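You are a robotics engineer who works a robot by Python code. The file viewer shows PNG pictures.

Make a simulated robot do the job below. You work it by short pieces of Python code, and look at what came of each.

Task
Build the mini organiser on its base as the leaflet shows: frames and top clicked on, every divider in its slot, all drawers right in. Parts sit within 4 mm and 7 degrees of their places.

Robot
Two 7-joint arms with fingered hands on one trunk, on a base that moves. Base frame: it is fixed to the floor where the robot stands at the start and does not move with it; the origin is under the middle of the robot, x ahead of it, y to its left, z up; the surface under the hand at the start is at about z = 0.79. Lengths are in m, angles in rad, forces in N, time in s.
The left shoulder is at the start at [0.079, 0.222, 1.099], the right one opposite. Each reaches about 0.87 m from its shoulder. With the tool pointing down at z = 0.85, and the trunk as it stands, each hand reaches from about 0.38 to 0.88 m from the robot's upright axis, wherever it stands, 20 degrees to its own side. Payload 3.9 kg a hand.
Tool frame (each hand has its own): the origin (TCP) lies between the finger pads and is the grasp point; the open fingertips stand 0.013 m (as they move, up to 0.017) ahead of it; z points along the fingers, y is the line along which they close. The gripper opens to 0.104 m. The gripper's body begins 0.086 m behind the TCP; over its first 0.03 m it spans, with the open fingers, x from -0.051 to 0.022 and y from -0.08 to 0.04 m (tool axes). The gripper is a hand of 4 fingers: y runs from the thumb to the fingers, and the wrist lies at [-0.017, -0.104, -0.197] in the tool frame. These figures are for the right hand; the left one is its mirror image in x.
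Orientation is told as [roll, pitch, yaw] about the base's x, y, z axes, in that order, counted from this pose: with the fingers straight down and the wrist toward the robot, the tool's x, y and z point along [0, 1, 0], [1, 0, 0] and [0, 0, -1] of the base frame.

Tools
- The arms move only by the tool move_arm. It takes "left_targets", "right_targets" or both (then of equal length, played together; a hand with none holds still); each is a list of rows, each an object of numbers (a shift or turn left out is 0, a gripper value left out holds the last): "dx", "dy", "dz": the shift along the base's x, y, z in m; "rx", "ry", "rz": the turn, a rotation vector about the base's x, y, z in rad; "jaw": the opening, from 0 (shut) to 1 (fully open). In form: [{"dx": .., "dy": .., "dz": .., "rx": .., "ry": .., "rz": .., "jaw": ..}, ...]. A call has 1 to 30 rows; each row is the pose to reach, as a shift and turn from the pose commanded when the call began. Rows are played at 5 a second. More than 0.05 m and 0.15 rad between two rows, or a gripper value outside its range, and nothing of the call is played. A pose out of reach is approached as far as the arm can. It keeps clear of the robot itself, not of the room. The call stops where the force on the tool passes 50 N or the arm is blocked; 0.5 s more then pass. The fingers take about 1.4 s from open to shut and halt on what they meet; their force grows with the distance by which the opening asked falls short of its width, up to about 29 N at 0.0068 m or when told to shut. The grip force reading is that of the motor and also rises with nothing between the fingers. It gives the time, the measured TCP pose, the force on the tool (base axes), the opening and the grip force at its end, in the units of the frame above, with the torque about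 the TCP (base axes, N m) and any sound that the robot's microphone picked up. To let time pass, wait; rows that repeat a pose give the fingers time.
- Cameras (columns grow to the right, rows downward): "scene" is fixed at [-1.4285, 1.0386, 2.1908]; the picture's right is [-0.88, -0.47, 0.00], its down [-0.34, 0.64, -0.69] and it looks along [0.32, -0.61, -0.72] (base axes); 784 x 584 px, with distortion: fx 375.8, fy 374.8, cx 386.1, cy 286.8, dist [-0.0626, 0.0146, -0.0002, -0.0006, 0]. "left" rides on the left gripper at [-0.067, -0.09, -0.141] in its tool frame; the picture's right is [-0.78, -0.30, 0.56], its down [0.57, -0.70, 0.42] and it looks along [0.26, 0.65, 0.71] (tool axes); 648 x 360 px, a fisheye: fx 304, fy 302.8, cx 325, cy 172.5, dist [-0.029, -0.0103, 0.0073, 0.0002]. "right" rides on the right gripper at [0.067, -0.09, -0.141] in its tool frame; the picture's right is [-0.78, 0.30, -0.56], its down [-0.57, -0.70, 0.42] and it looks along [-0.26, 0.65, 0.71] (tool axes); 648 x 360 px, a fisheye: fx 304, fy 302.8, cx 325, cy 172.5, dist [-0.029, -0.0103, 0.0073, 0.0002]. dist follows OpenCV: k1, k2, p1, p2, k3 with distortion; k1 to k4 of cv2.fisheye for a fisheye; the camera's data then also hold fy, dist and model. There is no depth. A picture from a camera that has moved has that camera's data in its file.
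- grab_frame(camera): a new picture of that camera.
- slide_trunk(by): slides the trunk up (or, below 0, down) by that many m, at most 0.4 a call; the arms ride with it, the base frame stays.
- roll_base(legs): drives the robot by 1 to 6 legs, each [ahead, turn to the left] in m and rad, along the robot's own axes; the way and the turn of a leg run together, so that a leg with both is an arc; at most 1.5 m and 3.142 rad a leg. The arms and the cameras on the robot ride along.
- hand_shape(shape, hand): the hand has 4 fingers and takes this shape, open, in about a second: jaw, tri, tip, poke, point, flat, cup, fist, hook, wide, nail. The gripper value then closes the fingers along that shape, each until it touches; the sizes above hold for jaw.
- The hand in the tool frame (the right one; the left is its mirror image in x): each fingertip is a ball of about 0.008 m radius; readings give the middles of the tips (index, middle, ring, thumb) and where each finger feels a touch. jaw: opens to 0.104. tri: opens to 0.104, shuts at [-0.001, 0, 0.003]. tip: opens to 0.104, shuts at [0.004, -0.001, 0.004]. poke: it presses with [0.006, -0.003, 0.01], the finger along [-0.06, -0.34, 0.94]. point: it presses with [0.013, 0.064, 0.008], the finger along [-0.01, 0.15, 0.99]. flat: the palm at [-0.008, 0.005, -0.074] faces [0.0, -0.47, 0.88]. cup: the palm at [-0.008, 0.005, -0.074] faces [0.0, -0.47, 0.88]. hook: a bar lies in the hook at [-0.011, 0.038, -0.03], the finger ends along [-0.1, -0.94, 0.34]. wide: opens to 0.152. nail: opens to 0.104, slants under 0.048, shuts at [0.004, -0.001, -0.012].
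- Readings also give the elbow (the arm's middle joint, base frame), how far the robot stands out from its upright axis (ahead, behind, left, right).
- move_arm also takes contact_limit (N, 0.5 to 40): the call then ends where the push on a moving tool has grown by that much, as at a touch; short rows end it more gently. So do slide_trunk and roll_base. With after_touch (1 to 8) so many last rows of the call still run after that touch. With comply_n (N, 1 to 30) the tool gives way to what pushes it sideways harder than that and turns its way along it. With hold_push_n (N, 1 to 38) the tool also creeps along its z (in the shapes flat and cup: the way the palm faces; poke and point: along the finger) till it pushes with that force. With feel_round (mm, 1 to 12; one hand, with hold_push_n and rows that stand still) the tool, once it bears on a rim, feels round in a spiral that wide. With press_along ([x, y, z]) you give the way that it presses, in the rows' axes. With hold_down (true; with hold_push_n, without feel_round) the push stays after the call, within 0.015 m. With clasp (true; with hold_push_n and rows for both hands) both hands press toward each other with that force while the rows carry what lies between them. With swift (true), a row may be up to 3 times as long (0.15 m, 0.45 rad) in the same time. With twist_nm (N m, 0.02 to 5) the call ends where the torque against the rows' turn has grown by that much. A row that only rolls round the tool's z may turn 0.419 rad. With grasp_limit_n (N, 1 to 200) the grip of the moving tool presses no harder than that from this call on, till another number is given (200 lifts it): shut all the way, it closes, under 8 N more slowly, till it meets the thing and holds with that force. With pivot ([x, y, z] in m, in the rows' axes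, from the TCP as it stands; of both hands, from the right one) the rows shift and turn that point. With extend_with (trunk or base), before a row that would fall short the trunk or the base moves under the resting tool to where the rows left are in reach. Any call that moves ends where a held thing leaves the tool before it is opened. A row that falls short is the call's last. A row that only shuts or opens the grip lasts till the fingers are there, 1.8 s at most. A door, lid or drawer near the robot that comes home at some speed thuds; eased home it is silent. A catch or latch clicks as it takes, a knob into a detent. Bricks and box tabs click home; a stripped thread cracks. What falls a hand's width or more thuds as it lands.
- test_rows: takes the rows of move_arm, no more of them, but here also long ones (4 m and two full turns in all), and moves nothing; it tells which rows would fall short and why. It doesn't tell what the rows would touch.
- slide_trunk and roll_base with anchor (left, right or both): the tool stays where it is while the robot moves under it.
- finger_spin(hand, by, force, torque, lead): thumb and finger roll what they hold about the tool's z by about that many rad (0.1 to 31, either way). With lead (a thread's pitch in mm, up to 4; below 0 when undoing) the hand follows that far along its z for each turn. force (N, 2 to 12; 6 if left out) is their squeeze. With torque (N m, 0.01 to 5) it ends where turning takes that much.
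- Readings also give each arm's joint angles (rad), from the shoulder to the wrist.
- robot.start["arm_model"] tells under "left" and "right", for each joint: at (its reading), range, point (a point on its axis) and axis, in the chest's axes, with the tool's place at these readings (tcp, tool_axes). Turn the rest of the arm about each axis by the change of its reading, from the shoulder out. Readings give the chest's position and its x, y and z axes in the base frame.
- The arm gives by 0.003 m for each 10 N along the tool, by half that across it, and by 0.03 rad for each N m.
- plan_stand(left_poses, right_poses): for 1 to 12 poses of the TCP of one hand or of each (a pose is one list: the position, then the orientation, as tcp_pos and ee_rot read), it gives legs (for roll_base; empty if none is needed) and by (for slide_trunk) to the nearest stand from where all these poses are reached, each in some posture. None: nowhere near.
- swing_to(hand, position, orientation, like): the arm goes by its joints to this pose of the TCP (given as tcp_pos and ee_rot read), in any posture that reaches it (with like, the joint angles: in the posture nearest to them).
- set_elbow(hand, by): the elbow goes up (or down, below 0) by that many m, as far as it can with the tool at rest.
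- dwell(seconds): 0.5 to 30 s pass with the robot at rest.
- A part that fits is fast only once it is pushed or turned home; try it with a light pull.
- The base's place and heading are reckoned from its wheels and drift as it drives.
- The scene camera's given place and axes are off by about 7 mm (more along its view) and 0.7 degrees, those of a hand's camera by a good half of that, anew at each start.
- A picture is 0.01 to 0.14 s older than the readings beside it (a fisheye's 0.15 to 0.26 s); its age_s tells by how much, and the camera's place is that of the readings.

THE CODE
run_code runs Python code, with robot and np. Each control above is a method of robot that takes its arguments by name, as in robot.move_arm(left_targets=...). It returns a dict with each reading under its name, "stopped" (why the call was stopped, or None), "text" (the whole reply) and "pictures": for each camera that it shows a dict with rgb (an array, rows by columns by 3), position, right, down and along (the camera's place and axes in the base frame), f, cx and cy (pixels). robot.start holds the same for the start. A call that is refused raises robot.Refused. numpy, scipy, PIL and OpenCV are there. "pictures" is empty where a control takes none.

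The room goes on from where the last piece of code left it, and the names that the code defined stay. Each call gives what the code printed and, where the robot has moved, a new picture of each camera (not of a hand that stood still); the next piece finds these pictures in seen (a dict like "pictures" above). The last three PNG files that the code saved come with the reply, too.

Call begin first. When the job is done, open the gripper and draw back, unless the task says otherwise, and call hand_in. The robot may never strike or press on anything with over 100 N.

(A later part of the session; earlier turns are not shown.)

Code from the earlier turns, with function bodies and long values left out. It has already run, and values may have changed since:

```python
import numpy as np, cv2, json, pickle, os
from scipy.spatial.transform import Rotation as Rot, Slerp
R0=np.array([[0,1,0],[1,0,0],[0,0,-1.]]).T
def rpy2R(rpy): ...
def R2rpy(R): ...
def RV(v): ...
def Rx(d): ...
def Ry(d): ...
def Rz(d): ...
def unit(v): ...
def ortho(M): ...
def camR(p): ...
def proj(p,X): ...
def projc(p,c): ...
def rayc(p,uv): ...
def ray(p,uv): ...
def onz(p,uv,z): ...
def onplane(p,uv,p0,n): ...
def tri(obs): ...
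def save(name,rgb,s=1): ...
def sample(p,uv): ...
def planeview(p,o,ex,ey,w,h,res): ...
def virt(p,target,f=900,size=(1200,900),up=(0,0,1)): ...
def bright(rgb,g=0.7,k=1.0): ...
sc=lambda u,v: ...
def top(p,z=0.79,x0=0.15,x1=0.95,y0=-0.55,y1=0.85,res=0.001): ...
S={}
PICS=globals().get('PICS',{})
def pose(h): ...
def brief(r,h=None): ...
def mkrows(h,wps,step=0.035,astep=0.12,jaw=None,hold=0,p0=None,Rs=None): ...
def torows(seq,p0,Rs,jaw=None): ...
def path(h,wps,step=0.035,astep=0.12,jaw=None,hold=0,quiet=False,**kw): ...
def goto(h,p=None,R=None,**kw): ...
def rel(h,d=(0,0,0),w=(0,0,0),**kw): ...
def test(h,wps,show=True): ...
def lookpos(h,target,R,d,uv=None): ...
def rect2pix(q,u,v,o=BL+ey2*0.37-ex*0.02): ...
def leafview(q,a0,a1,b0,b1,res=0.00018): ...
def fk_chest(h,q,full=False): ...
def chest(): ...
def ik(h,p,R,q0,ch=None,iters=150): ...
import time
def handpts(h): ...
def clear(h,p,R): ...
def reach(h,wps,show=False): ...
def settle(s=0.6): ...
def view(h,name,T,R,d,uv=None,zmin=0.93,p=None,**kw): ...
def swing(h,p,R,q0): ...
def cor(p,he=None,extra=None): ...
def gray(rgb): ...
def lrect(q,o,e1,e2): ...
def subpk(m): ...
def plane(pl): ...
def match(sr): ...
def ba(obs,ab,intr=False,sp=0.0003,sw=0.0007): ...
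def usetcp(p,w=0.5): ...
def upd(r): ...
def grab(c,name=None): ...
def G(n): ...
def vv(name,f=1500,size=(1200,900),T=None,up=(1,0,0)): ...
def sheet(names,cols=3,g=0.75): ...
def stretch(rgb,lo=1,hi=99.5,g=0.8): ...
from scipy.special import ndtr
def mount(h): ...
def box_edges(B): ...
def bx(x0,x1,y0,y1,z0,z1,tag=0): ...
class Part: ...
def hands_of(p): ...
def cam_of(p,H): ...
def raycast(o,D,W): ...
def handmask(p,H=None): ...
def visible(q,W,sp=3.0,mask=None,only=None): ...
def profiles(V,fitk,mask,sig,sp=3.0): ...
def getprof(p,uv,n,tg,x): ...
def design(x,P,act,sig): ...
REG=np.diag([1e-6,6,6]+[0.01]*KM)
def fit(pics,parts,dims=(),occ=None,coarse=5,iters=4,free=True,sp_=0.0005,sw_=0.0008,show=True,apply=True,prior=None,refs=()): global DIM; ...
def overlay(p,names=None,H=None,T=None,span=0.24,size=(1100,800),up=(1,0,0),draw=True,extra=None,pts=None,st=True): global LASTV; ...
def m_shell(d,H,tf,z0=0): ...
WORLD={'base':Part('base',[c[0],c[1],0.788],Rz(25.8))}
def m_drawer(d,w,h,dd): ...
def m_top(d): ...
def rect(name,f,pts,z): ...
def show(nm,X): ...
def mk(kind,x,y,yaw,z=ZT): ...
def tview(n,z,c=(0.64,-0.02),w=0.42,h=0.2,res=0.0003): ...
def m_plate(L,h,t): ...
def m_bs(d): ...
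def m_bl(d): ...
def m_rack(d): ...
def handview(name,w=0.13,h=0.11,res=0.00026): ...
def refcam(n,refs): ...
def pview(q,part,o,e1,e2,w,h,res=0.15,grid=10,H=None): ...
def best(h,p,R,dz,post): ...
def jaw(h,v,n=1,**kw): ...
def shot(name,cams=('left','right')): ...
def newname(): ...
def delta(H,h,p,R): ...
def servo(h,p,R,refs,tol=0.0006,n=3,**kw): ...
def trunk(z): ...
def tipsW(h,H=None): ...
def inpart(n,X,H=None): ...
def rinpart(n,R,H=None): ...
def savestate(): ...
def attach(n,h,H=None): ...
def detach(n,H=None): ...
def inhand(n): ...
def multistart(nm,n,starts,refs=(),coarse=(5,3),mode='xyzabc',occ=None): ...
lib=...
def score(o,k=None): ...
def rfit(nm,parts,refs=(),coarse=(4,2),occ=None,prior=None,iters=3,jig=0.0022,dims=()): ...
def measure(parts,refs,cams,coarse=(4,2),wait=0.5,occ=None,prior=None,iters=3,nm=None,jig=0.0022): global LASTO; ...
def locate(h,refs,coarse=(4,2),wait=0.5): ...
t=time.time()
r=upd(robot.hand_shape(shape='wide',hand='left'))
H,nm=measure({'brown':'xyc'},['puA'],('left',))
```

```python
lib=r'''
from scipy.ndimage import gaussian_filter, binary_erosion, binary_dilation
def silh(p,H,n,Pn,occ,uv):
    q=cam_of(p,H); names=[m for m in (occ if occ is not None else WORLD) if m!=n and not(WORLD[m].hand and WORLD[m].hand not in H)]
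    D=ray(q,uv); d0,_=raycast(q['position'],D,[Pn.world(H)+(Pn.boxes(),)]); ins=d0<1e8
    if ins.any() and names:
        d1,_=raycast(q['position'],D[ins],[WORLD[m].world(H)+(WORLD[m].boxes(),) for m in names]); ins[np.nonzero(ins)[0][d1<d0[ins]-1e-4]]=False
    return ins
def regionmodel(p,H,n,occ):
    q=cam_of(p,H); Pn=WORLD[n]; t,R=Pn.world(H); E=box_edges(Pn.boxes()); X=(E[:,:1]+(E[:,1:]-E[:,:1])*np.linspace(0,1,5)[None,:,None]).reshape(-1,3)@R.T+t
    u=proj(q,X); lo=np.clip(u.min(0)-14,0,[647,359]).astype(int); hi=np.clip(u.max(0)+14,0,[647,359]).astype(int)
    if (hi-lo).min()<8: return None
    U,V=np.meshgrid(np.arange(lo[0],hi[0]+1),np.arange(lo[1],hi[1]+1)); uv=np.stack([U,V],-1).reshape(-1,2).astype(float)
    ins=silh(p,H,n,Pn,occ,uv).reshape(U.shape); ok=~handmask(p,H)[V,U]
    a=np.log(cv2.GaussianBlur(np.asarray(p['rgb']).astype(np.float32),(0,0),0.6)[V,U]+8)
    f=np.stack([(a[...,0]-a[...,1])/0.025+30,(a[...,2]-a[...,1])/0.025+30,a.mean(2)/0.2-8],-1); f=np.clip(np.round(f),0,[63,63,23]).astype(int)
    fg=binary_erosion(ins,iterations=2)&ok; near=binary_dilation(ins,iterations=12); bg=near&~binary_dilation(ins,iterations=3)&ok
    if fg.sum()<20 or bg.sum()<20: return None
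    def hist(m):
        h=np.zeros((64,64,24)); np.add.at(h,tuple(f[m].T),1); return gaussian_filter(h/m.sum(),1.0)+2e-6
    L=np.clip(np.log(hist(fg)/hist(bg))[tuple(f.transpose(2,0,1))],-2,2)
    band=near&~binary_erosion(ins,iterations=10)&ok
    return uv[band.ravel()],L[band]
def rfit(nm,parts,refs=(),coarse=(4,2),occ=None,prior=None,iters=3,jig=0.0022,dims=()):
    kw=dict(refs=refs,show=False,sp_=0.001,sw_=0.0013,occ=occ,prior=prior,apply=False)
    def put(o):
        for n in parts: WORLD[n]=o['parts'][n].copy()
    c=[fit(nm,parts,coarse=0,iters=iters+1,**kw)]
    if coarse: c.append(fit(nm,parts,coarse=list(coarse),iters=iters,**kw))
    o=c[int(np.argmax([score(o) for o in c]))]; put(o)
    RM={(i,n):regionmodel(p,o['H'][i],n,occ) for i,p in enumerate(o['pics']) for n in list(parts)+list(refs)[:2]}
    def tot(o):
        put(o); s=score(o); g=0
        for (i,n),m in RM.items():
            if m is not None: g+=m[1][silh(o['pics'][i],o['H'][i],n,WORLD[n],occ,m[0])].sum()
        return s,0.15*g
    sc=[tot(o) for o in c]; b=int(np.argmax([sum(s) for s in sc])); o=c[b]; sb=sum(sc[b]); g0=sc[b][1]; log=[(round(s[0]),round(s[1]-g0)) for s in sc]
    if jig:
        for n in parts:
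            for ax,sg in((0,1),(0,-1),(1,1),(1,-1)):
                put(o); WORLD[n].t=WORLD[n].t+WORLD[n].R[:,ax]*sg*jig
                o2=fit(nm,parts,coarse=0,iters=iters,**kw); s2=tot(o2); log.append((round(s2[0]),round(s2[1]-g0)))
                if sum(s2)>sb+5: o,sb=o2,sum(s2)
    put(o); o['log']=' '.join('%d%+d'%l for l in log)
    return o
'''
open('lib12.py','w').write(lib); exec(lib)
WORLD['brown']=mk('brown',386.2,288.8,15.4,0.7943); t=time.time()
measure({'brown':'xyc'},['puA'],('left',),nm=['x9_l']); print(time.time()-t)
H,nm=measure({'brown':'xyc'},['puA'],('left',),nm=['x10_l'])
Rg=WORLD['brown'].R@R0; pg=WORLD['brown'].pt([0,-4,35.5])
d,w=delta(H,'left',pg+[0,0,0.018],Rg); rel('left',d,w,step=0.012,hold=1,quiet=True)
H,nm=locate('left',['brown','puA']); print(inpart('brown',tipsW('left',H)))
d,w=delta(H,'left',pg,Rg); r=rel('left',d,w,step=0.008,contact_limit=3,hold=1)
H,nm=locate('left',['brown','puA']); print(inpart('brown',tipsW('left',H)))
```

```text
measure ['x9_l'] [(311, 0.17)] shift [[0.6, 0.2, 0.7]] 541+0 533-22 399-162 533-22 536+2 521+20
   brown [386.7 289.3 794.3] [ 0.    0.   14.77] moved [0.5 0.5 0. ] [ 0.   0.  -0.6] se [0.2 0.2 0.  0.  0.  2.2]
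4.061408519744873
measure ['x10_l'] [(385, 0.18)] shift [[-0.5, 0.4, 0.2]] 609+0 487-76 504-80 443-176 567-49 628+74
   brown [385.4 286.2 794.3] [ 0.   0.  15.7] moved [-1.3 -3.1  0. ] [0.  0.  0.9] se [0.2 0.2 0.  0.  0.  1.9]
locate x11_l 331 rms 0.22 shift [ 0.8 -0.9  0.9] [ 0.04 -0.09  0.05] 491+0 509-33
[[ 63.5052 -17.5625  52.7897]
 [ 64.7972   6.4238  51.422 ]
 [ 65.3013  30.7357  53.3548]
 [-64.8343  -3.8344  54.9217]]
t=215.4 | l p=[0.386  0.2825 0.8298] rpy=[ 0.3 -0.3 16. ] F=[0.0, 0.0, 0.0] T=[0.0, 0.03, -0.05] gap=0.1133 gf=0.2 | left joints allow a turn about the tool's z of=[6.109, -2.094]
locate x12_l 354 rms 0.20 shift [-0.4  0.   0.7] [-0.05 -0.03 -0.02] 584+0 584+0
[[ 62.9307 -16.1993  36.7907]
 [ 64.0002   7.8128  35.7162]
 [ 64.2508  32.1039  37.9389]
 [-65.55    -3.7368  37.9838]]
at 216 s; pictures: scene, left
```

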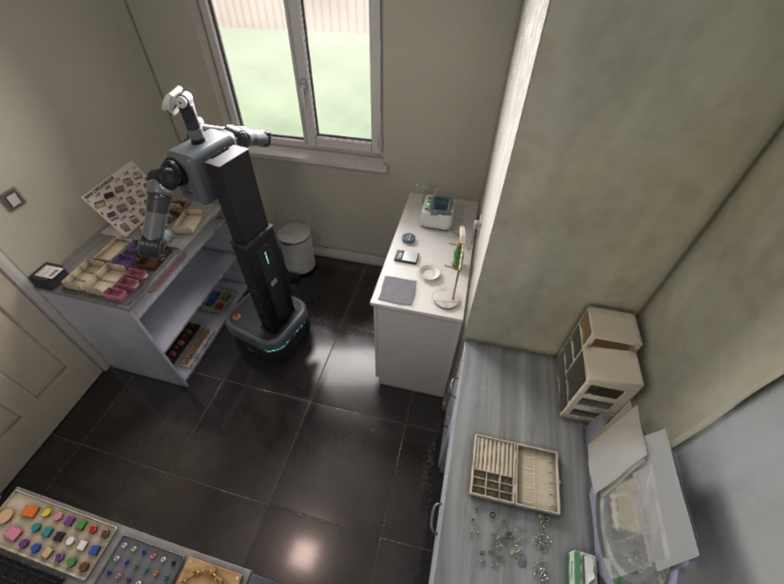

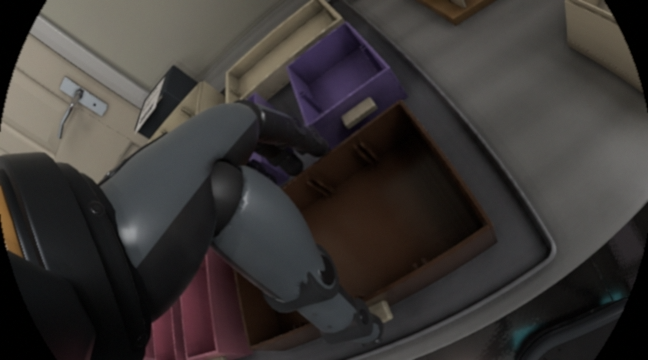

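```python
r=rel('left',[0.0007,0,-0.003],contact_limit=3,hold=1)
r=jaw('left',0.5,3,grasp_limit_n=12); brief(r,'left')
H,nm=measure({'brown':'xyzabc'},['puA'],('left',)); print(inpart('brown',tipsW('left',H)))
attach('brown','left',H); print(inhand('brown'))
r=rel('left',[0,0,0.02],step=0.007,hold=1); print(settle(1.5)['left_mean force'])
H,nm=measure({'brown':'xyzabc'},['puA'],('left',)); print(inhand('brown'))
save('a.png',overlay(nm[0],['brown','puA'],H=H,size=(900,650)))
```

```text
t=216.5 | l p=[0.3872 0.2814 0.8268] rpy=[ 0.3 -0.3 16. ] F=[-0.1, 0.7, 0.2] T=[-0.02, 0.02, 0.02] gap=0.1133 gf=0.1 | left joints allow a turn about the tool's z of=[6.109, -2.094]
t=217.6 | l p=[0.3854 0.2828 0.8279] rpy=[ 0.2  0.2 16. ] F=[0.2, 0.2, 1.7] T=[-0.12, 0.21, 0.0] gap=0.1024 gf=11.6 | left_mean force=[0.13, 0.21, 1.5] | left_touch=[[-0.0128, 0.0511, -0.0032], [0.0115, 0.0513, 0.0038], [0.0353, 0.0506, -0.0001], [0.0004, -0.0538, -0.0021]] | right_mean force=[-0.04, 0.16, 0.25] | left joints allow a turn about the tool's z of=[6.109, -2.094]
measure ['x13_l'] [(362, 0.13)] shift [[1.4, -0.4, 0.5]] 574-66 594+0 406-156 606-10 583-283 546-134
   brown [383.9 286.  796.6] [ 0.2   3.02 15.88] moved [-1.6 -0.2  2.3] [-0.6  3.   0.2] se [0.3 0.2 0.4 4.3 2.2 1.6]
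[[ 58.7061 -16.3945  32.3391]
 [ 57.6839   5.7029  31.4978]
 [ 56.5087  30.5984  35.6563]
 [-60.4821  -4.8313  28.5034]]
t=[ 4.8 -2.4 32.2] R=[180.   -2.8  90.2]
t=219.0 | l p=[0.388  0.283  0.8473] rpy=[ 0.3 -0.1 16. ] F=[-0.2, 0.4, -0.1] T=[-0.01, -0.05, -0.01] gap=0.1017 gf=11.8 | left_touch=[[-0.0118, 0.0511, -0.0033], [0.0114, 0.0504, 0.0032], [0.0344, 0.0512, -0.0004], [-0.0003, -0.0523, -0.0023]] | left joints allow a turn about the tool's z of=[1.222, -1.92]
[-0.2, 0.09, -1.05]
measure ['x14_l'] [(329, 0.14)] shift [[0.3, 0.3, 0.4]] 498+0 477-76 391-79 486-77 506-295 443-132
   brown [385.8 286.7 814.1] [ 0.25  2.27 15.9 ] moved [-0.1  0.6  0.5] [-0.4  0.  -0. ] se [0.2 0.2 0.3 3.1 4.2 1.2]
t=[ 4.7 -1.8 32.7] R=[180.   -2.4  90.1]
at 221 s; pictures: scene, left, a.png
```

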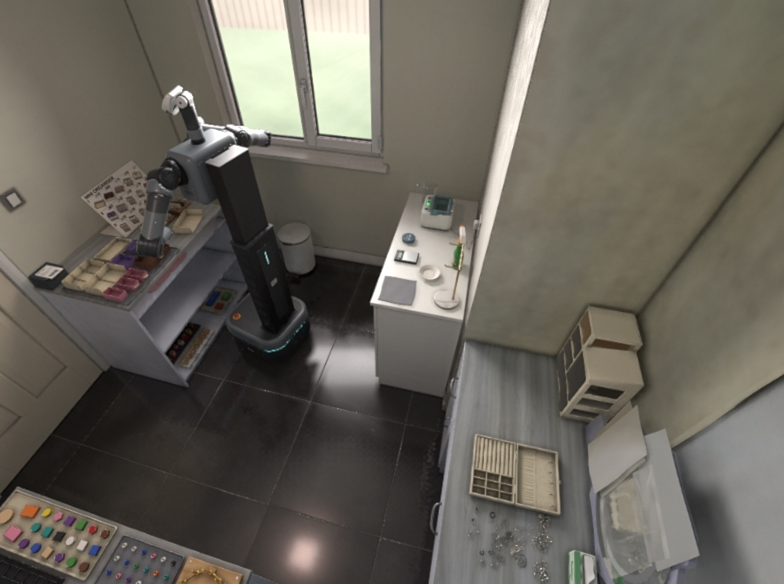

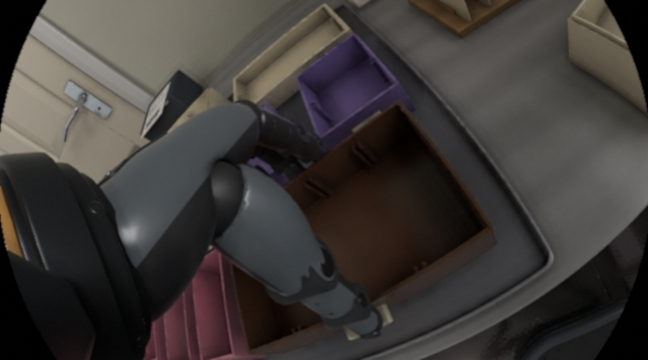

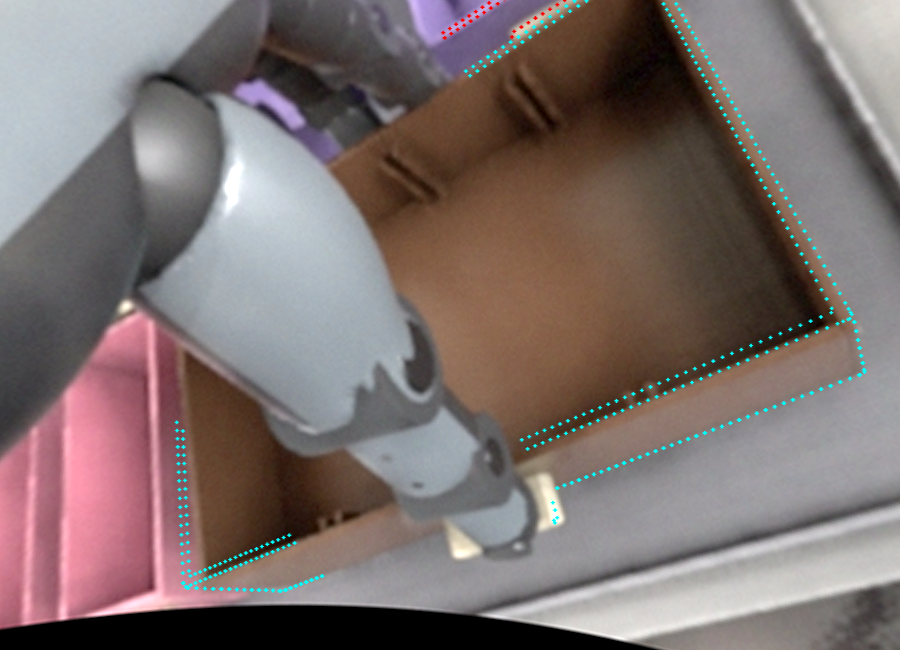

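```python
lib=r'''
def logodds(p,H,n,occ):
    q=cam_of(p,H); Pn=WORLD[n]; t,R=Pn.world(H); E=box_edges(Pn.boxes()); X=(E[:,:1]+(E[:,1:]-E[:,:1])*np.linspace(0,1,5)[None,:,None]).reshape(-1,3)@R.T+t
    u=proj(q,X); lo=np.clip(u.min(0)-18,0,[647,359]).astype(int); hi=np.clip(u.max(0)+18,0,[647,359]).astype(int)
    if (hi-lo).min()<8: return None
    U,V=np.meshgrid(np.arange(lo[0],hi[0]+1),np.arange(lo[1],hi[1]+1)); uv=np.stack([U,V],-1).reshape(-1,2).astype(float)
    hm=handmask(p,H); ins=silh(p,H,n,Pn,occ,uv).reshape(U.shape); ok=~hm[V,U]
    a=np.log(cv2.GaussianBlur(np.asarray(p['rgb']).astype(np.float32),(0,0),0.6)[V,U]+8)
    f=np.stack([(a[...,0]-a[...,1])/0.025+30,(a[...,2]-a[...,1])/0.025+30,a.mean(2)/0.2-8],-1); f=np.clip(np.round(f),0,[63,63,23]).astype(int)
    fg=binary_erosion(ins,iterations=4)&ok; near=binary_dilation(ins,iterations=16); bg=near&~binary_dilation(ins,iterations=4)&ok
    if fg.sum()<20 or bg.sum()<20: return None
    def hist(m):
        h=np.zeros((64,64,24)); np.add.at(h,tuple(f[m].T),1); return gaussian_filter(h/m.sum(),(1.0,1.0,1.5))+2e-6
    L=np.zeros((360,648),np.float32); L[V,U]=np.clip(np.log(hist(fg)/hist(bg))[tuple(f.transpose(2,0,1))],-2,2); L[hm]=0
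    return L
def regfit(nm,n,mode,Hs=None,occ=None,rng=(9,6,4),sd=(0.004,0.05)):
    pics=[PICS[x] for x in nm]; Hs=Hs or [hands_of(p) for p in pics]; dof=['xyzabc'.index(c) for c in mode]
    P0=WORLD[n].copy(); x=np.zeros(6); sdv=np.array([sd[0]]*3+[sd[1]]*3)[dof]
    mkp=lambda x:Part(P0.kind,P0.t+x[:3],RV(x[3:])@P0.R,P0.hand)
    for r in rng:
        WORLD[n]=mkp(x); Js=[];Es=[]; sh=np.arange(-r,r+0.01,0.5)
        for p,H in zip(pics,Hs):
            L=logodds(p,H,n,occ)
            if L is None: continue
            names=[n]+[m for m in (occ if occ is not None else WORLD) if m!=n and not(WORLD[m].hand and WORLD[m].hand not in H)]
            q=cam_of(p,H); W=[WORLD[m].world(H)+(WORLD[m].boxes(),) for m in names]; V=visible(q,W,mask=handmask(p,H),only={0})
            if V is None or len(V['s'])<3: continue
            a=silh(p,H,n,WORLD[n],occ,V['uv']+V['n']*0.2); b=silh(p,H,n,WORLD[n],occ,V['uv']-V['n']*0.2); m=a!=b
            if m.sum()<3: continue
            nr=V['n'][m]*np.where(b[m],1,-1)[:,None]; uv=V['uv'][m]; Xp=(V['X'][m]-W[0][0])@W[0][1]
            Pp=uv[:,None]+sh[:,None]*nr[:,None]; Lp=cv2.remap(L,Pp[...,0].astype(np.float32),Pp[...,1].astype(np.float32),cv2.INTER_LINEAR)
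            c=(np.cumsum(Lp,1)-Lp/2)*0.5*0.6; E=np.exp(c-c.max(1,keepdims=True)); E/=E.sum(1,keepdims=True)
            cen=(E.max(1)>0.1)&(E.argmax(1)>0)&(E.argmax(1)<len(sh)-1); J=[]
            for d in dof:
                xx=x.copy(); xx[d]+=1e-5; t,R=mkp(xx).world(H); J.append(((proj(q,Xp@R.T+t)-uv)*nr).sum(1)/1e-5)
            Js.append(np.array(J).T[cen]); Es.append(E[cen])
        if not Js: break
        Jm=np.vstack(Js); E=np.vstack(Es); dx=np.zeros(len(dof))
        for sa in np.geomspace(r*0.7,0.8,20):
            w=E*np.exp(-0.5*((sh-(Jm@dx)[:,None])/sa)**2); sw=w.sum(1); m=(w@sh)/(sw+1e-12); wt=sw/(sw+0.1)*0.3
            dx=np.linalg.solve((Jm.T*wt)@Jm+np.diag(1/sdv**2),(Jm.T*wt)@m-x[dof]/sdv**2)
        x[dof]+=dx
    WORLD[n]=mkp(x)
RNG=np.random.default_rng(0)
def rfit(nm,parts,refs=(),coarse=(4,2),occ=None,prior=None,iters=3,jig=6,dims=()):
    kw=dict(refs=refs,show=False,sp_=0.001,sw_=0.0013,occ=occ,prior=prior,apply=False)
    def put(o):
        for n in parts: WORLD[n]=o['parts'][n].copy()
    c=[fit(nm,parts,coarse=0,iters=iters+1,**kw)]
    if coarse: c.append(fit(nm,parts,coarse=list(coarse),iters=iters,**kw))
    if parts and coarse:
        for n in parts: regfit(nm,n,parts[n],None,occ)
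        c.append(fit(nm,parts,coarse=0,iters=iters+1,**kw)); c.append(fit(nm,parts,coarse=2,iters=iters,**kw))
    o=c[int(np.argmax([score(o) for o in c]))]; put(o)
    RM={(i,n):regionmodel(p,o['H'][i],n,occ) for i,p in enumerate(o['pics']) for n in list(parts)+list(refs)[:2]}
    def tot(o):
        put(o); s=score(o); g=0
        for (i,n),m in RM.items():
            if m is not None: g+=m[1][silh(o['pics'][i],o['H'][i],n,WORLD[n],occ,m[0])].sum()
        return s,0.15*g
    sc=[tot(o) for o in c]; b=int(np.argmax([sum(s) for s in sc])); o=c[b]; sb=sum(sc[b]); g0=sc[b][1]; log=[(round(s[0]),round(s[1]-g0)) for s in sc]
    if jig and parts:
        for k in range(int(jig) if jig>=1 else 6):
            put(o); n=list(parts)[k%len(parts)]; e=RNG.normal(size=6)*([0.0014]*3+[0.015]*3)*[c_ in parts[n] for c_ in 'xyzabc']
            WORLD[n]=Part(WORLD[n].kind,WORLD[n].t+e[:3],RV(e[3:])@WORLD[n].R,WORLD[n].hand)
            o2=fit(nm,parts,coarse=2.5,iters=iters,**kw); s2=tot(o2); log.append((round(s2[0]),round(s2[1]-g0)))
            if sum(s2)>sb+5: o,sb=o2,sum(s2)
    put(o); o['log']=' '.join('%d%+d'%l for l in log)
    return o
'''
open('lib13.py','w').write(lib); exec(lib)
t=time.time(); H,nm=measure({'brown':'xyzabc'},['puA'],('left',),nm=nm); print(inhand('brown'),time.time()-t)
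save('a.png',overlay(nm[0],['brown','puA'],H=H,size=(900,650)))
```

```text
measure ['x14_l'] [(325, 0.15)] shift [[0.3, 0.3, 0.4]] 498-76 475-106 510+0 510+0 510+0 467-217 463-170 474-109 468-216 510+0
   brown [387.  286.8 811.9] [ 0.19 -0.89 15.96] moved [-0.2  1.2  2.2] [-3.2 -0.1 -0.1] se [0.1 0.2 0.2 3.2 3.3 1.2]
t=[ 4.4 -0.6 34.9] R=[179.9   0.8  90.1] 9.18490982055664
at 221 s; pictures: a.png
```

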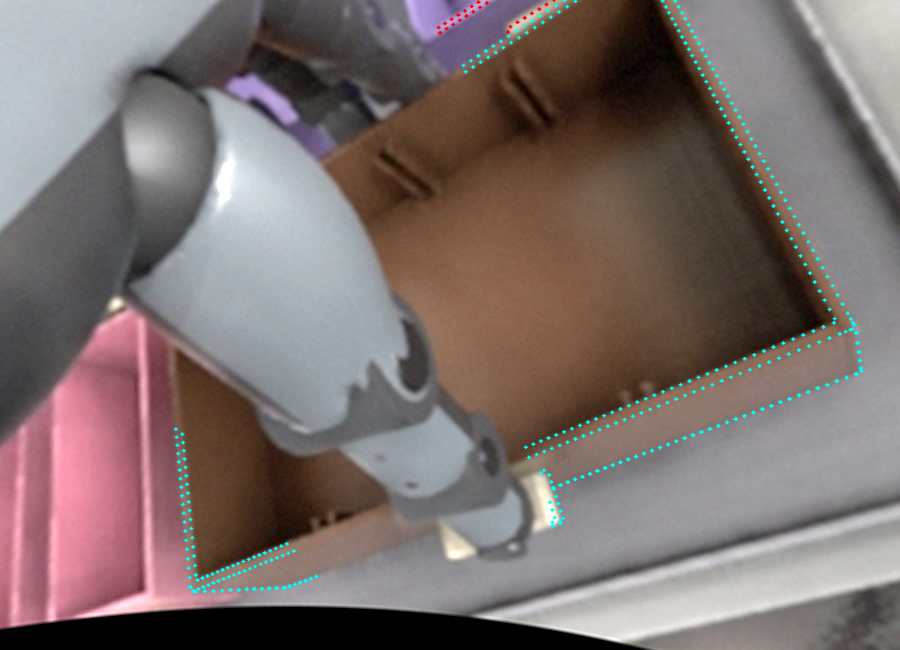

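```python
lib=r'''
def tcp_for(n,t,R):
    P=WORLD[n]; Rh=R@P.R.T; return np.array(t)-Rh@P.t,Rh
def relpose(n,ref,H):
    t,R=WORLD[n].world(H); return inpart(ref,t,H),rinpart(ref,R,H)
def corr(n,ref,xyz,H,Rrel=None):
    h=WORLD[n].hand; Rt=WORLD[ref].world(H)[1]@(np.eye(3) if Rrel is None else Rrel)
    p,R=tcp_for(n,WORLD[ref].pt(xyz,H),Rt); return delta(H,h,p,R)
def both(nm,names,H,**kw):
    kw.setdefault('size',(780,600)); return np.hstack([overlay(n,names,H=H,**kw) for n in nm])
'''
open('lib14.py','w').write(lib); exec(lib)
Bs=WORLD['base']
pr_=lookpos('right',Bs.pt([-20,0,35]),Rz(75)@R0,0.36,(215,160)); print(pr_)
p1,R1=tcp_for('brown',Bs.pt([-33,0,66]),Bs.R)
print(reach('left',[(pose('left')[0]+[0,0,0.07],pose('left')[1]),(p1+[0,0,0.03],R1),(p1-[0,0,0.062],R1)]),reach('right',[(pr_,Rz(75)@R0)]))
goto('right',pr_,Rz(75)@R0)
path('left',[(pose('left')[0]+[0,0,0.07],None),(p1+[0,0,0.025],R1),(p1,R1)],step=0.025,hold=1)
H,nm=measure({'brown':'xyzabc'},['base'],('left','right')); print(inhand('brown'),relpose('brown','base',H),S['left_joint angles'])
save('a.png',both(nm,['brown','base'],H,span=0.28))
```

```text
[ 0.5085 -0.162   0.9936]
True True
t=222.7 | r p=[ 0.5089 -0.1633  0.9949] rpy=[ 0.1 -0.5 75.3] F=[0.4, -0.5, -0.2] T=[-0.01, 0.0, 0.03] gap=0.0166 gf=0.0 | left_touch=[[-0.0115, 0.0512, -0.0014], [0.0103, 0.0513, 0.0043], [0.0333, 0.0503, 0.0014], [0.0004, -0.0531, -0.0008]] | right joints allow a turn about the tool's z of=[2.618, -2.793]
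t=227.0 | l p=[ 0.4424 -0.0528  0.8911] rpy=[ 0.1  0.7 25.8] F=[0.2, 0.1, -1.0] T=[0.0, 0.02, -0.02] gap=0.1005 gf=11.9 | left_touch=[[-0.0121, 0.0505, -0.0012], [0.0113, 0.0515, 0.0044], [0.0343, 0.0509, 0.0014], [-0.0001, -0.0532, -0.0006]] | left joints allow a turn about the tool's z of=[3.665, -0.175]
measure ['x15_l', 'x15_r'] [(225, 0.18), (277, 0.16)] shift [[0.1, 1.6, 0.8], [-0.4, -0.1, 0.6]] 750+0 716-384 750+0 749+1 749+0 737-30 620-444 636-410 652-39 684-343
   brown [439.1 -47.4 856.5] [ 0.23  0.31 25.53] moved [ 0.6 -0.3  1.1] [0.4 0.3 0.2] se [0.1 0.1 0.2 1.9 2.4 1. ]
t=[ 5.1 -0.8 36. ] R=[-179.7    0.4   90.3] (array([-33.2999,   1.4893,  63.5003]), array([ 0.244 ,  0.2971, -0.0086])) [0.244, 0.051, -1.087, 1.562, -0.401, -1.634, 1.573]
at 227 s; pictures: scene, right, left, a.png
```

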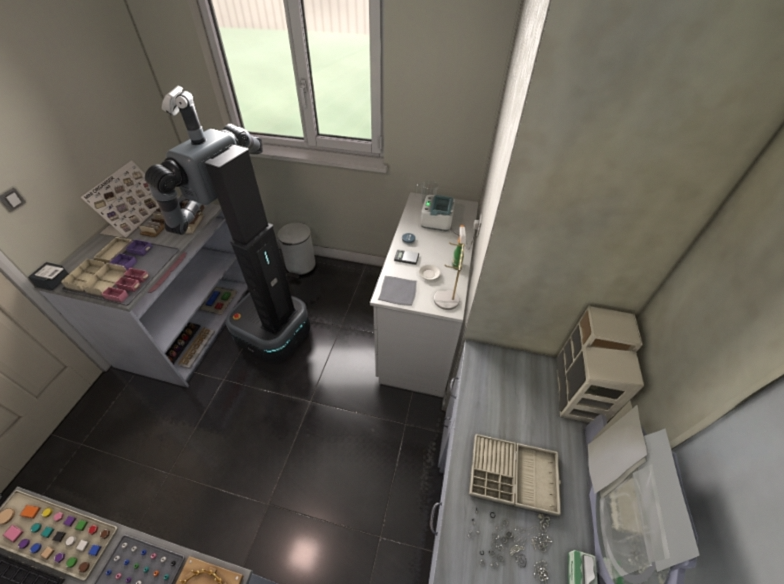

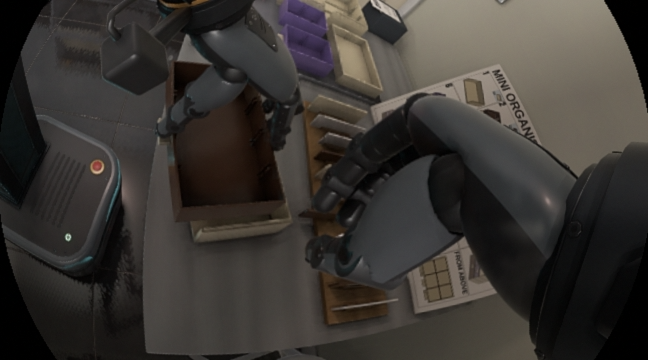

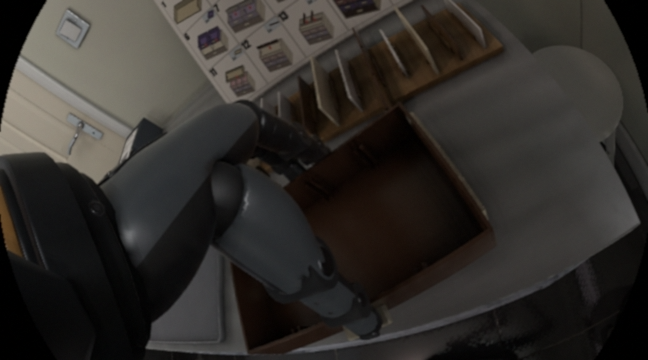

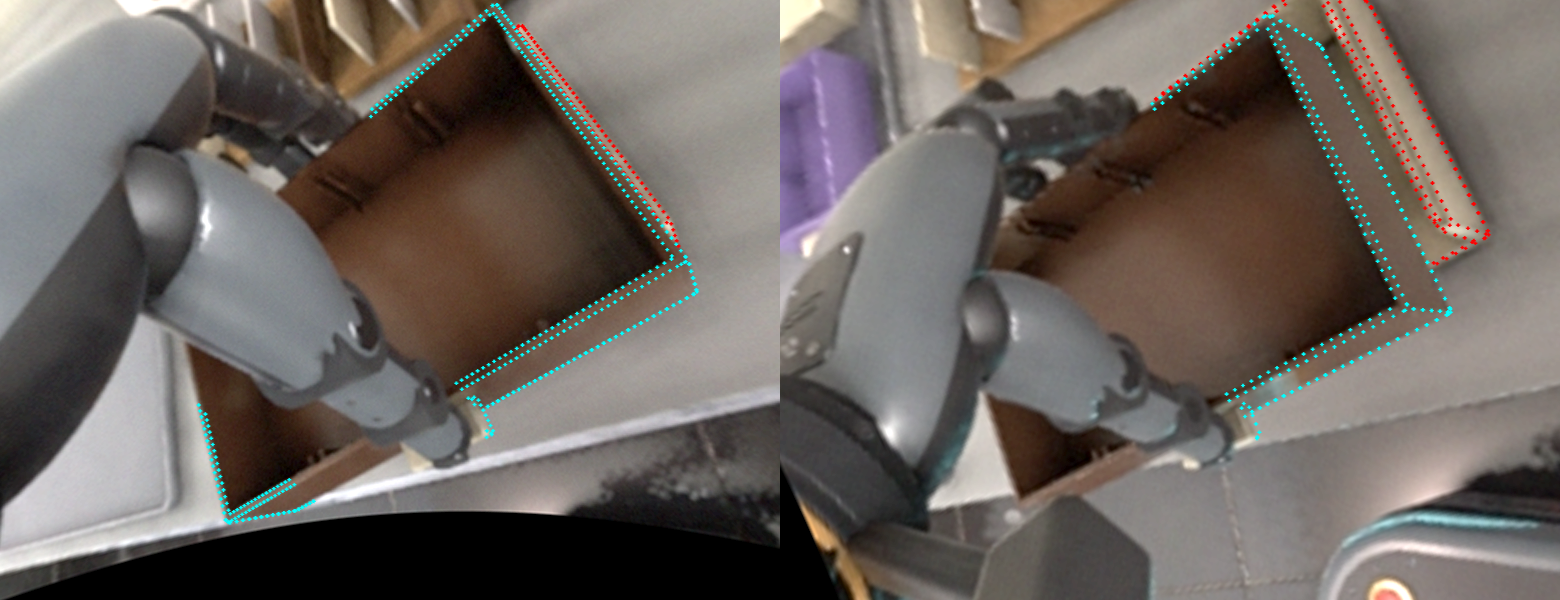

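```python
d,w=corr('brown','base',[-33,0,52],H); rel('left',d,w,step=0.008,hold=1,quiet=True)
H,nm=measure({'brown':'xyzabc'},['base'],('left','right'),jig=2); t_,a_=relpose('brown','base',H); print(inhand('brown'),t_,a_)
if abs(t_[1])>0.6:
    d,w=corr('brown','base',[-33,0,50],H); rel('left',d,step=0.008,hold=1,quiet=True)
    H,nm=measure({'brown':'xyzabc'},['base'],('left','right'),jig=2); t_,a_=relpose('brown','base',H); print(inhand('brown'),t_,a_)
d,w=corr('brown','base',[-33,0,30],H); r=rel('left',d,step=0.005,contact_limit=2,hold=1)
H,nm=measure({'brown':'xyzabc'},['base'],('left','right'),jig=2); t_,a_=relpose('brown','base',H); print(inhand('brown'),t_,a_)
save('a.png',both(nm,['brown','base'],H,span=0.28))
```

```text
measure ['x16_l', 'x16_r'] [(221, 0.16), (227, 0.16)] shift [[-0.1, 0.7, 1.0], [-0.4, -0.1, 1.1]] 675+0 663+11 675+0 654+14 592-160 568-2
   brown [440.6 -49.  846.6] [ 0.38  0.25 25.5 ] moved [-0.1 -0.2  0. ] [-0.1  0.2 -0. ] se [0.1 0.1 0.2 2.4 2.5 1. ]
t=[ 5.  -1.1 36.1] R=[-179.6    0.4   90.2] [-32.6322  -0.578   53.5979] [ 0.3897  0.2389 -0.04  ]
t=230.8 | l p=[ 0.4422 -0.0543  0.8569] rpy=[-0.1  0.7 25.8] F=[0.0, 0.0, -0.5] T=[0.01, 0.01, -0.01] gap=0.0992 gf=12.2 | left_touch=[[-0.0115, 0.0515, -0.0026], [0.0109, 0.0505, 0.0039], [0.0341, 0.0502, 0.0008], [-0.0002, -0.0532, -0.0014]] | left joints allow a turn about the tool's z of=[3.316, -0.175]
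measure ['x17_l', 'x17_r'] [(257, 0.16), (209, 0.14)] shift [[-0.2, 1.1, -0.2], [-0.6, -0.5, 0.6]] 660-1 616-202 660+0 562-206 576-392 608-386
   brown [439.4 -49.7 820.8] [ 0.5  -0.23 25.78] moved [-0.2  0.4  0.1] [-0.5  0.1 -0.3] se [0.1 0.2 0.2 3.8 3.5 1.3]
t=[ 4.7 -0.7 36.1] R=[-179.5    0.9   89.9] [-34.0488  -0.6393  27.775 ] [ 0.5098 -0.2418  0.2404]
at 231 s; pictures: scene, left, a.png
```

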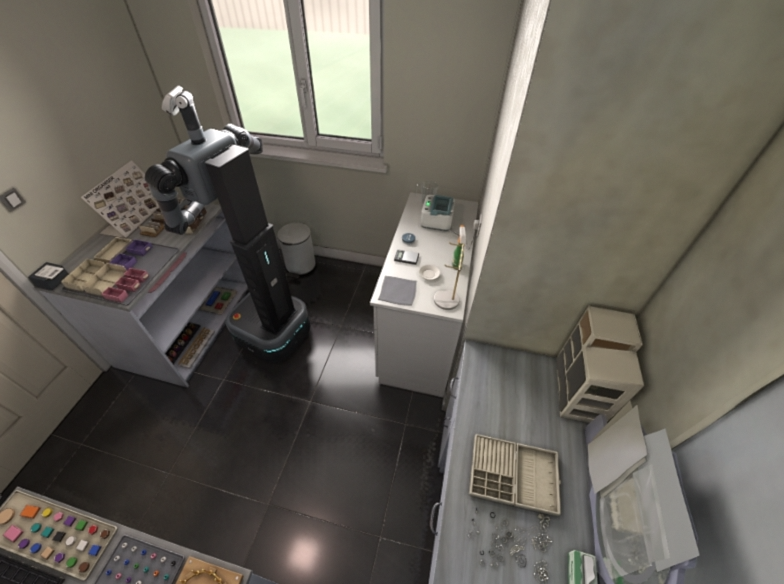

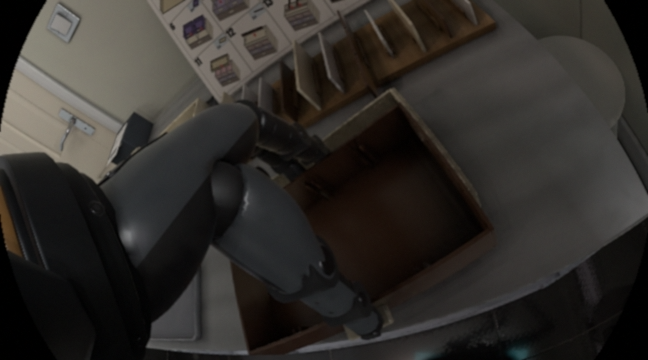

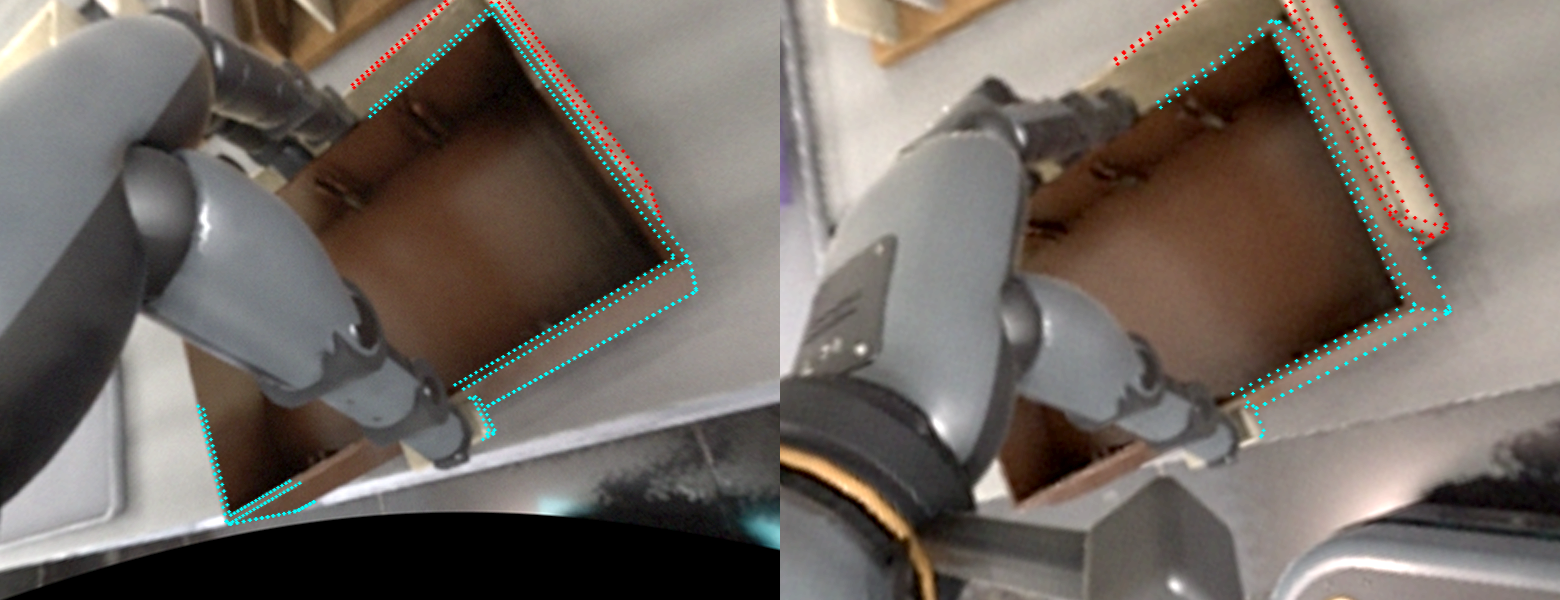

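```python
d,w=corr('brown','base',[-33,0,1],H); r=rel('left',d,step=0.005,contact_limit=2.5,hold=1)
r=jaw('left',0.735,2); brief(r,'left')
r=rel('left',[0,0,0.04],step=0.01,contact_limit=3,hold=1)
WORLD['brown']=Part('brown',Bs.pt([-33,0,4]),Bs.R)
H,nm=measure({'brown':'xyzc','base':'xyc'},['rack','d9','d11'],('left','right'),jig=4); print(relpose('brown','base',H))
save('a.png',both(nm,['brown','base'],H,span=0.28))
```

```text
t=233.3 | STOPPED: stopped in row 7 (left hand): the force on the tool changed by as much as was asked; the commanded pose now lies on the row's line, as far along as the tool got | l p=[ 0.4434 -0.0522  0.8327] rpy=[ 0.   0.6 25.8] F=[0.3, -0.3, 0.2] T=[0.01, -0.06, -0.05] gap=0.0989 gf=11.9 | left_touch=[[-0.0117, 0.0506, -0.0015], [0.0111, 0.0509, 0.0034], [0.0345, 0.0508, 0.0009], [0.0, -0.0532, -0.001]] | left joints allow a turn about the tool's z of=[1.92, -0.175] | stopped in row 7 (left hand)=the force on the tool changed by as much as was asked; the commanded pose now lies on the row's line, as far along as the tool got
t=238.7 | l p=[ 0.4432 -0.0522  0.8327] rpy=[ 0.2  0.8 25.6] F=[-0.3, 0.1, 0.2] T=[0.0, 0.05, 0.01] gap=0.1217 gf=0.1 | left_mean force=[0.21, -0.02, 0.02] | right_mean force=[0.07, -0.03, -0.01] | left joints allow a turn about the tool's z of=[1.92, -0.175]
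t=240.9 | l p=[ 0.4434 -0.0509  0.8726] rpy=[ 0.2  0.8 25.6] F=[0.3, 0.2, 0.0] T=[-0.01, 0.01, -0.01] gap=0.1221 gf=0.1 | left joints allow a turn about the tool's z of=[3.491, -0.175]
measure ['x18_l', 'x18_r'] [(405, 0.22), (266, 0.13)] shift [[0.8, -0.1, -0.0], [0.2, -0.3, -0.3]] 853+2 805-469 855+0 841-70 812-35 811-2 821-251 818-2
   brown [440.1 -48.2 796.8] [-0.01  0.01 25.57] moved [ 0.   0.5 -0.2] [ 0. -0.  0.] se [0.3 0.3 0.4 0.  0.  3. ]
   base [470.  -34.7 793. ] [-0.01  0.01 25.57] moved [ 0.2 -0.3  0. ] [ 0. -0.  0.] se [0.2 0.2 0.  0.  0.  1.7]
(array([-32.8113,   0.7647,   3.8444]), array([ 0.    ,  0.    , -0.0013]))
at 242 s; pictures: scene, left, a.png
```

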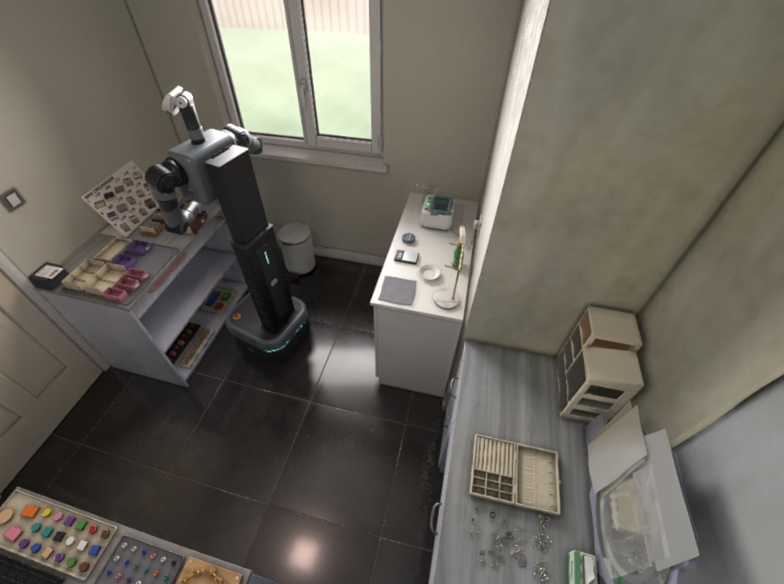

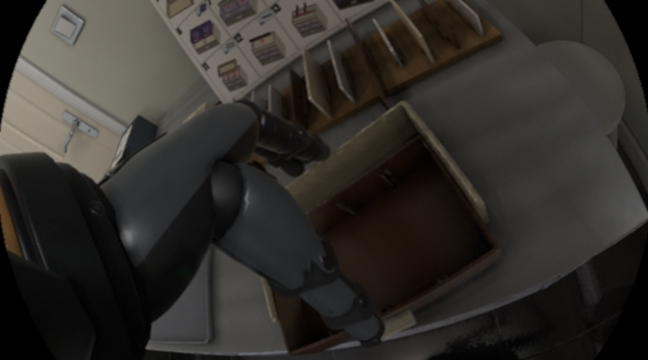

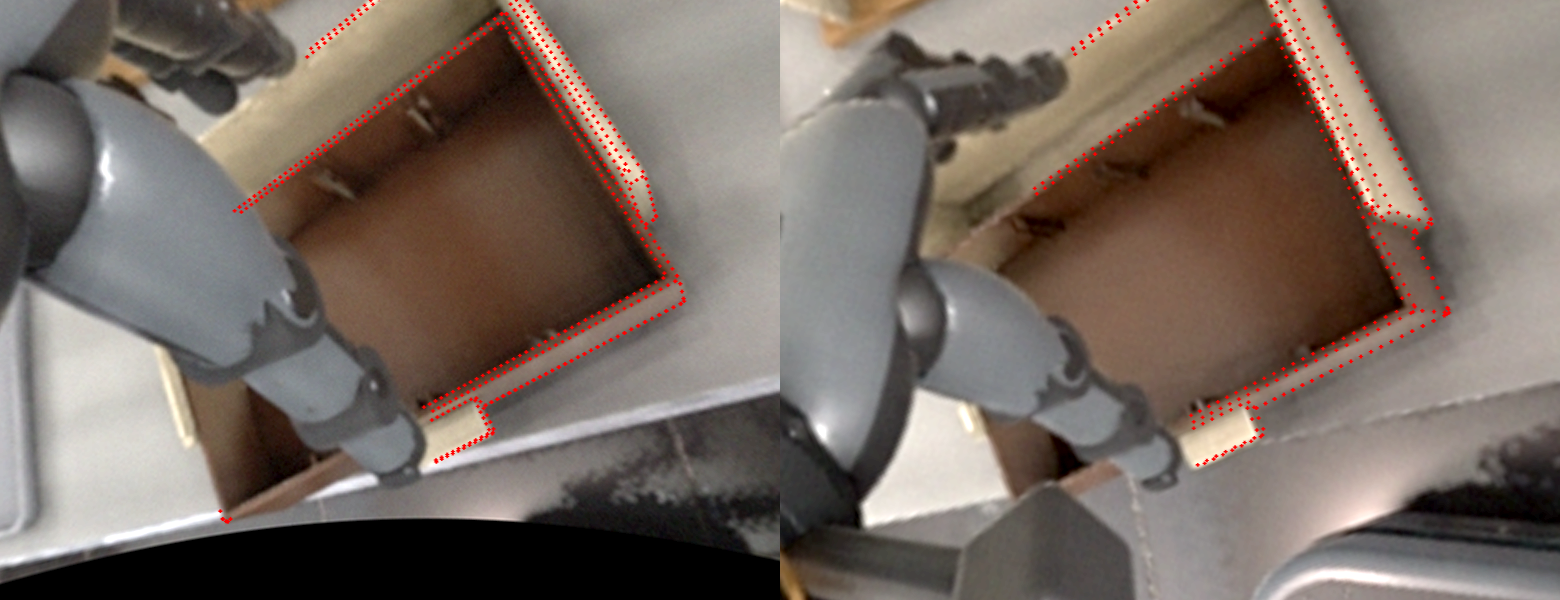

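```python
Bs=WORLD['base']
def thumbpose(h,ref,xyz,R,H=None): return WORLD[ref].pt(xyz)-R@np.array(S[h+'_fingertips'][3])
Rp=Bs.R@Ry(-20)@R0
pa=thumbpose('left','base',[-112,0,26],Rp); pb=thumbpose('left','base',[-77,0,26],Rp)
print(pa,pb,reach('left',[(pa+[0,0,0.05],Rp),(pa,Rp),(pb,Rp)]))
path('left',[(pa+[0,0,0.045],Rp),(pa+[0,0,0.02],Rp)],step=0.02,hold=1)
H,nm=locate('left',['base','brown']); print(inpart('base',tipsW('left',H)))
d,w=delta(H,'left',pa,Rp); rel('left',d,w,step=0.01,contact_limit=3,quiet=True)
r=rel('left',pb-pa,step=0.005,contact_limit=4,hold=1)
WORLD['brown']=Part('brown',Bs.pt([-5.5,0.5,4]),Bs.R)
H,nm=measure({'brown':'xyc','base':'xyc'},['rack','d9','d11'],('left','right'),jig=4); print(relpose('brown','base',H),inpart('base',tipsW('left',H)))
save('a.png',both(nm,['brown','base'],H,span=0.28))
```

```text
[ 0.4238 -0.057   0.8399] [ 0.4554 -0.0419  0.8399] True
t=243.9 | l p=[ 0.4249 -0.0575  0.8593] rpy=[ -0.2 -20.3  25.8] F=[1.1, 0.1, 0.4] T=[-0.02, 0.01, 0.02] gap=0.1102 gf=0.1 | left joints allow a turn about the tool's z of=[2.443, -0.175]
locate x19_l 294 rms 0.19 shift [0.6 0.9 1.1] [-0.03 -0.03 -0.03] 352+0 352+0
[[   7.5561  -12.3943   86.7586]
 [  11.3997   10.8184   87.0381]
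 [   9.8532   34.1294   90.6578]
 [-110.0966   -0.6073   46.3965]]
t=247.5 | l p=[ 0.4538 -0.0442  0.8389] rpy=[ -0.1 -19.8  25.4] F=[-0.3, -0.1, 1.0] T=[0.0, 0.06, -0.01] gap=0.1107 gf=0.0 | left joints allow a turn about the tool's z of=[2.618, -0.175]
measure ['x20_l', 'x20_r'] [(459, 0.22), (239, 0.12)] shift [[0.8, 0.4, 0.4], [0.2, -0.5, -0.3]] 901+0 897-3 895-2 897-1 878+13 901-2 898-80 931-170
   brown [465.  -36.9 797. ] [-0.01  0.01 25.82] moved [ 0.1 -0.2  0. ] [0.  0.  0.3] se [0.2 0.2 0.  0.  0.  1.5]
   base [469.8 -34.9 793. ] [-0.01  0.01 25.71] moved [-0.2 -0.1  0. ] [ 0.  -0.   0.1] se [0.2 0.2 0.  0.  0.  1.5]
(array([-5.2127,  0.2825,  4.    ]), array([-0.    , -0.    ,  0.1155])) [[ 38.7553 -13.6374  63.9278]
 [ 43.9018   9.4305  65.684 ]
 [ 42.6143  32.7461  69.3749]
 [-77.8749  -1.494   26.1569]]
at 248 s; pictures: scene, left, a.png
```

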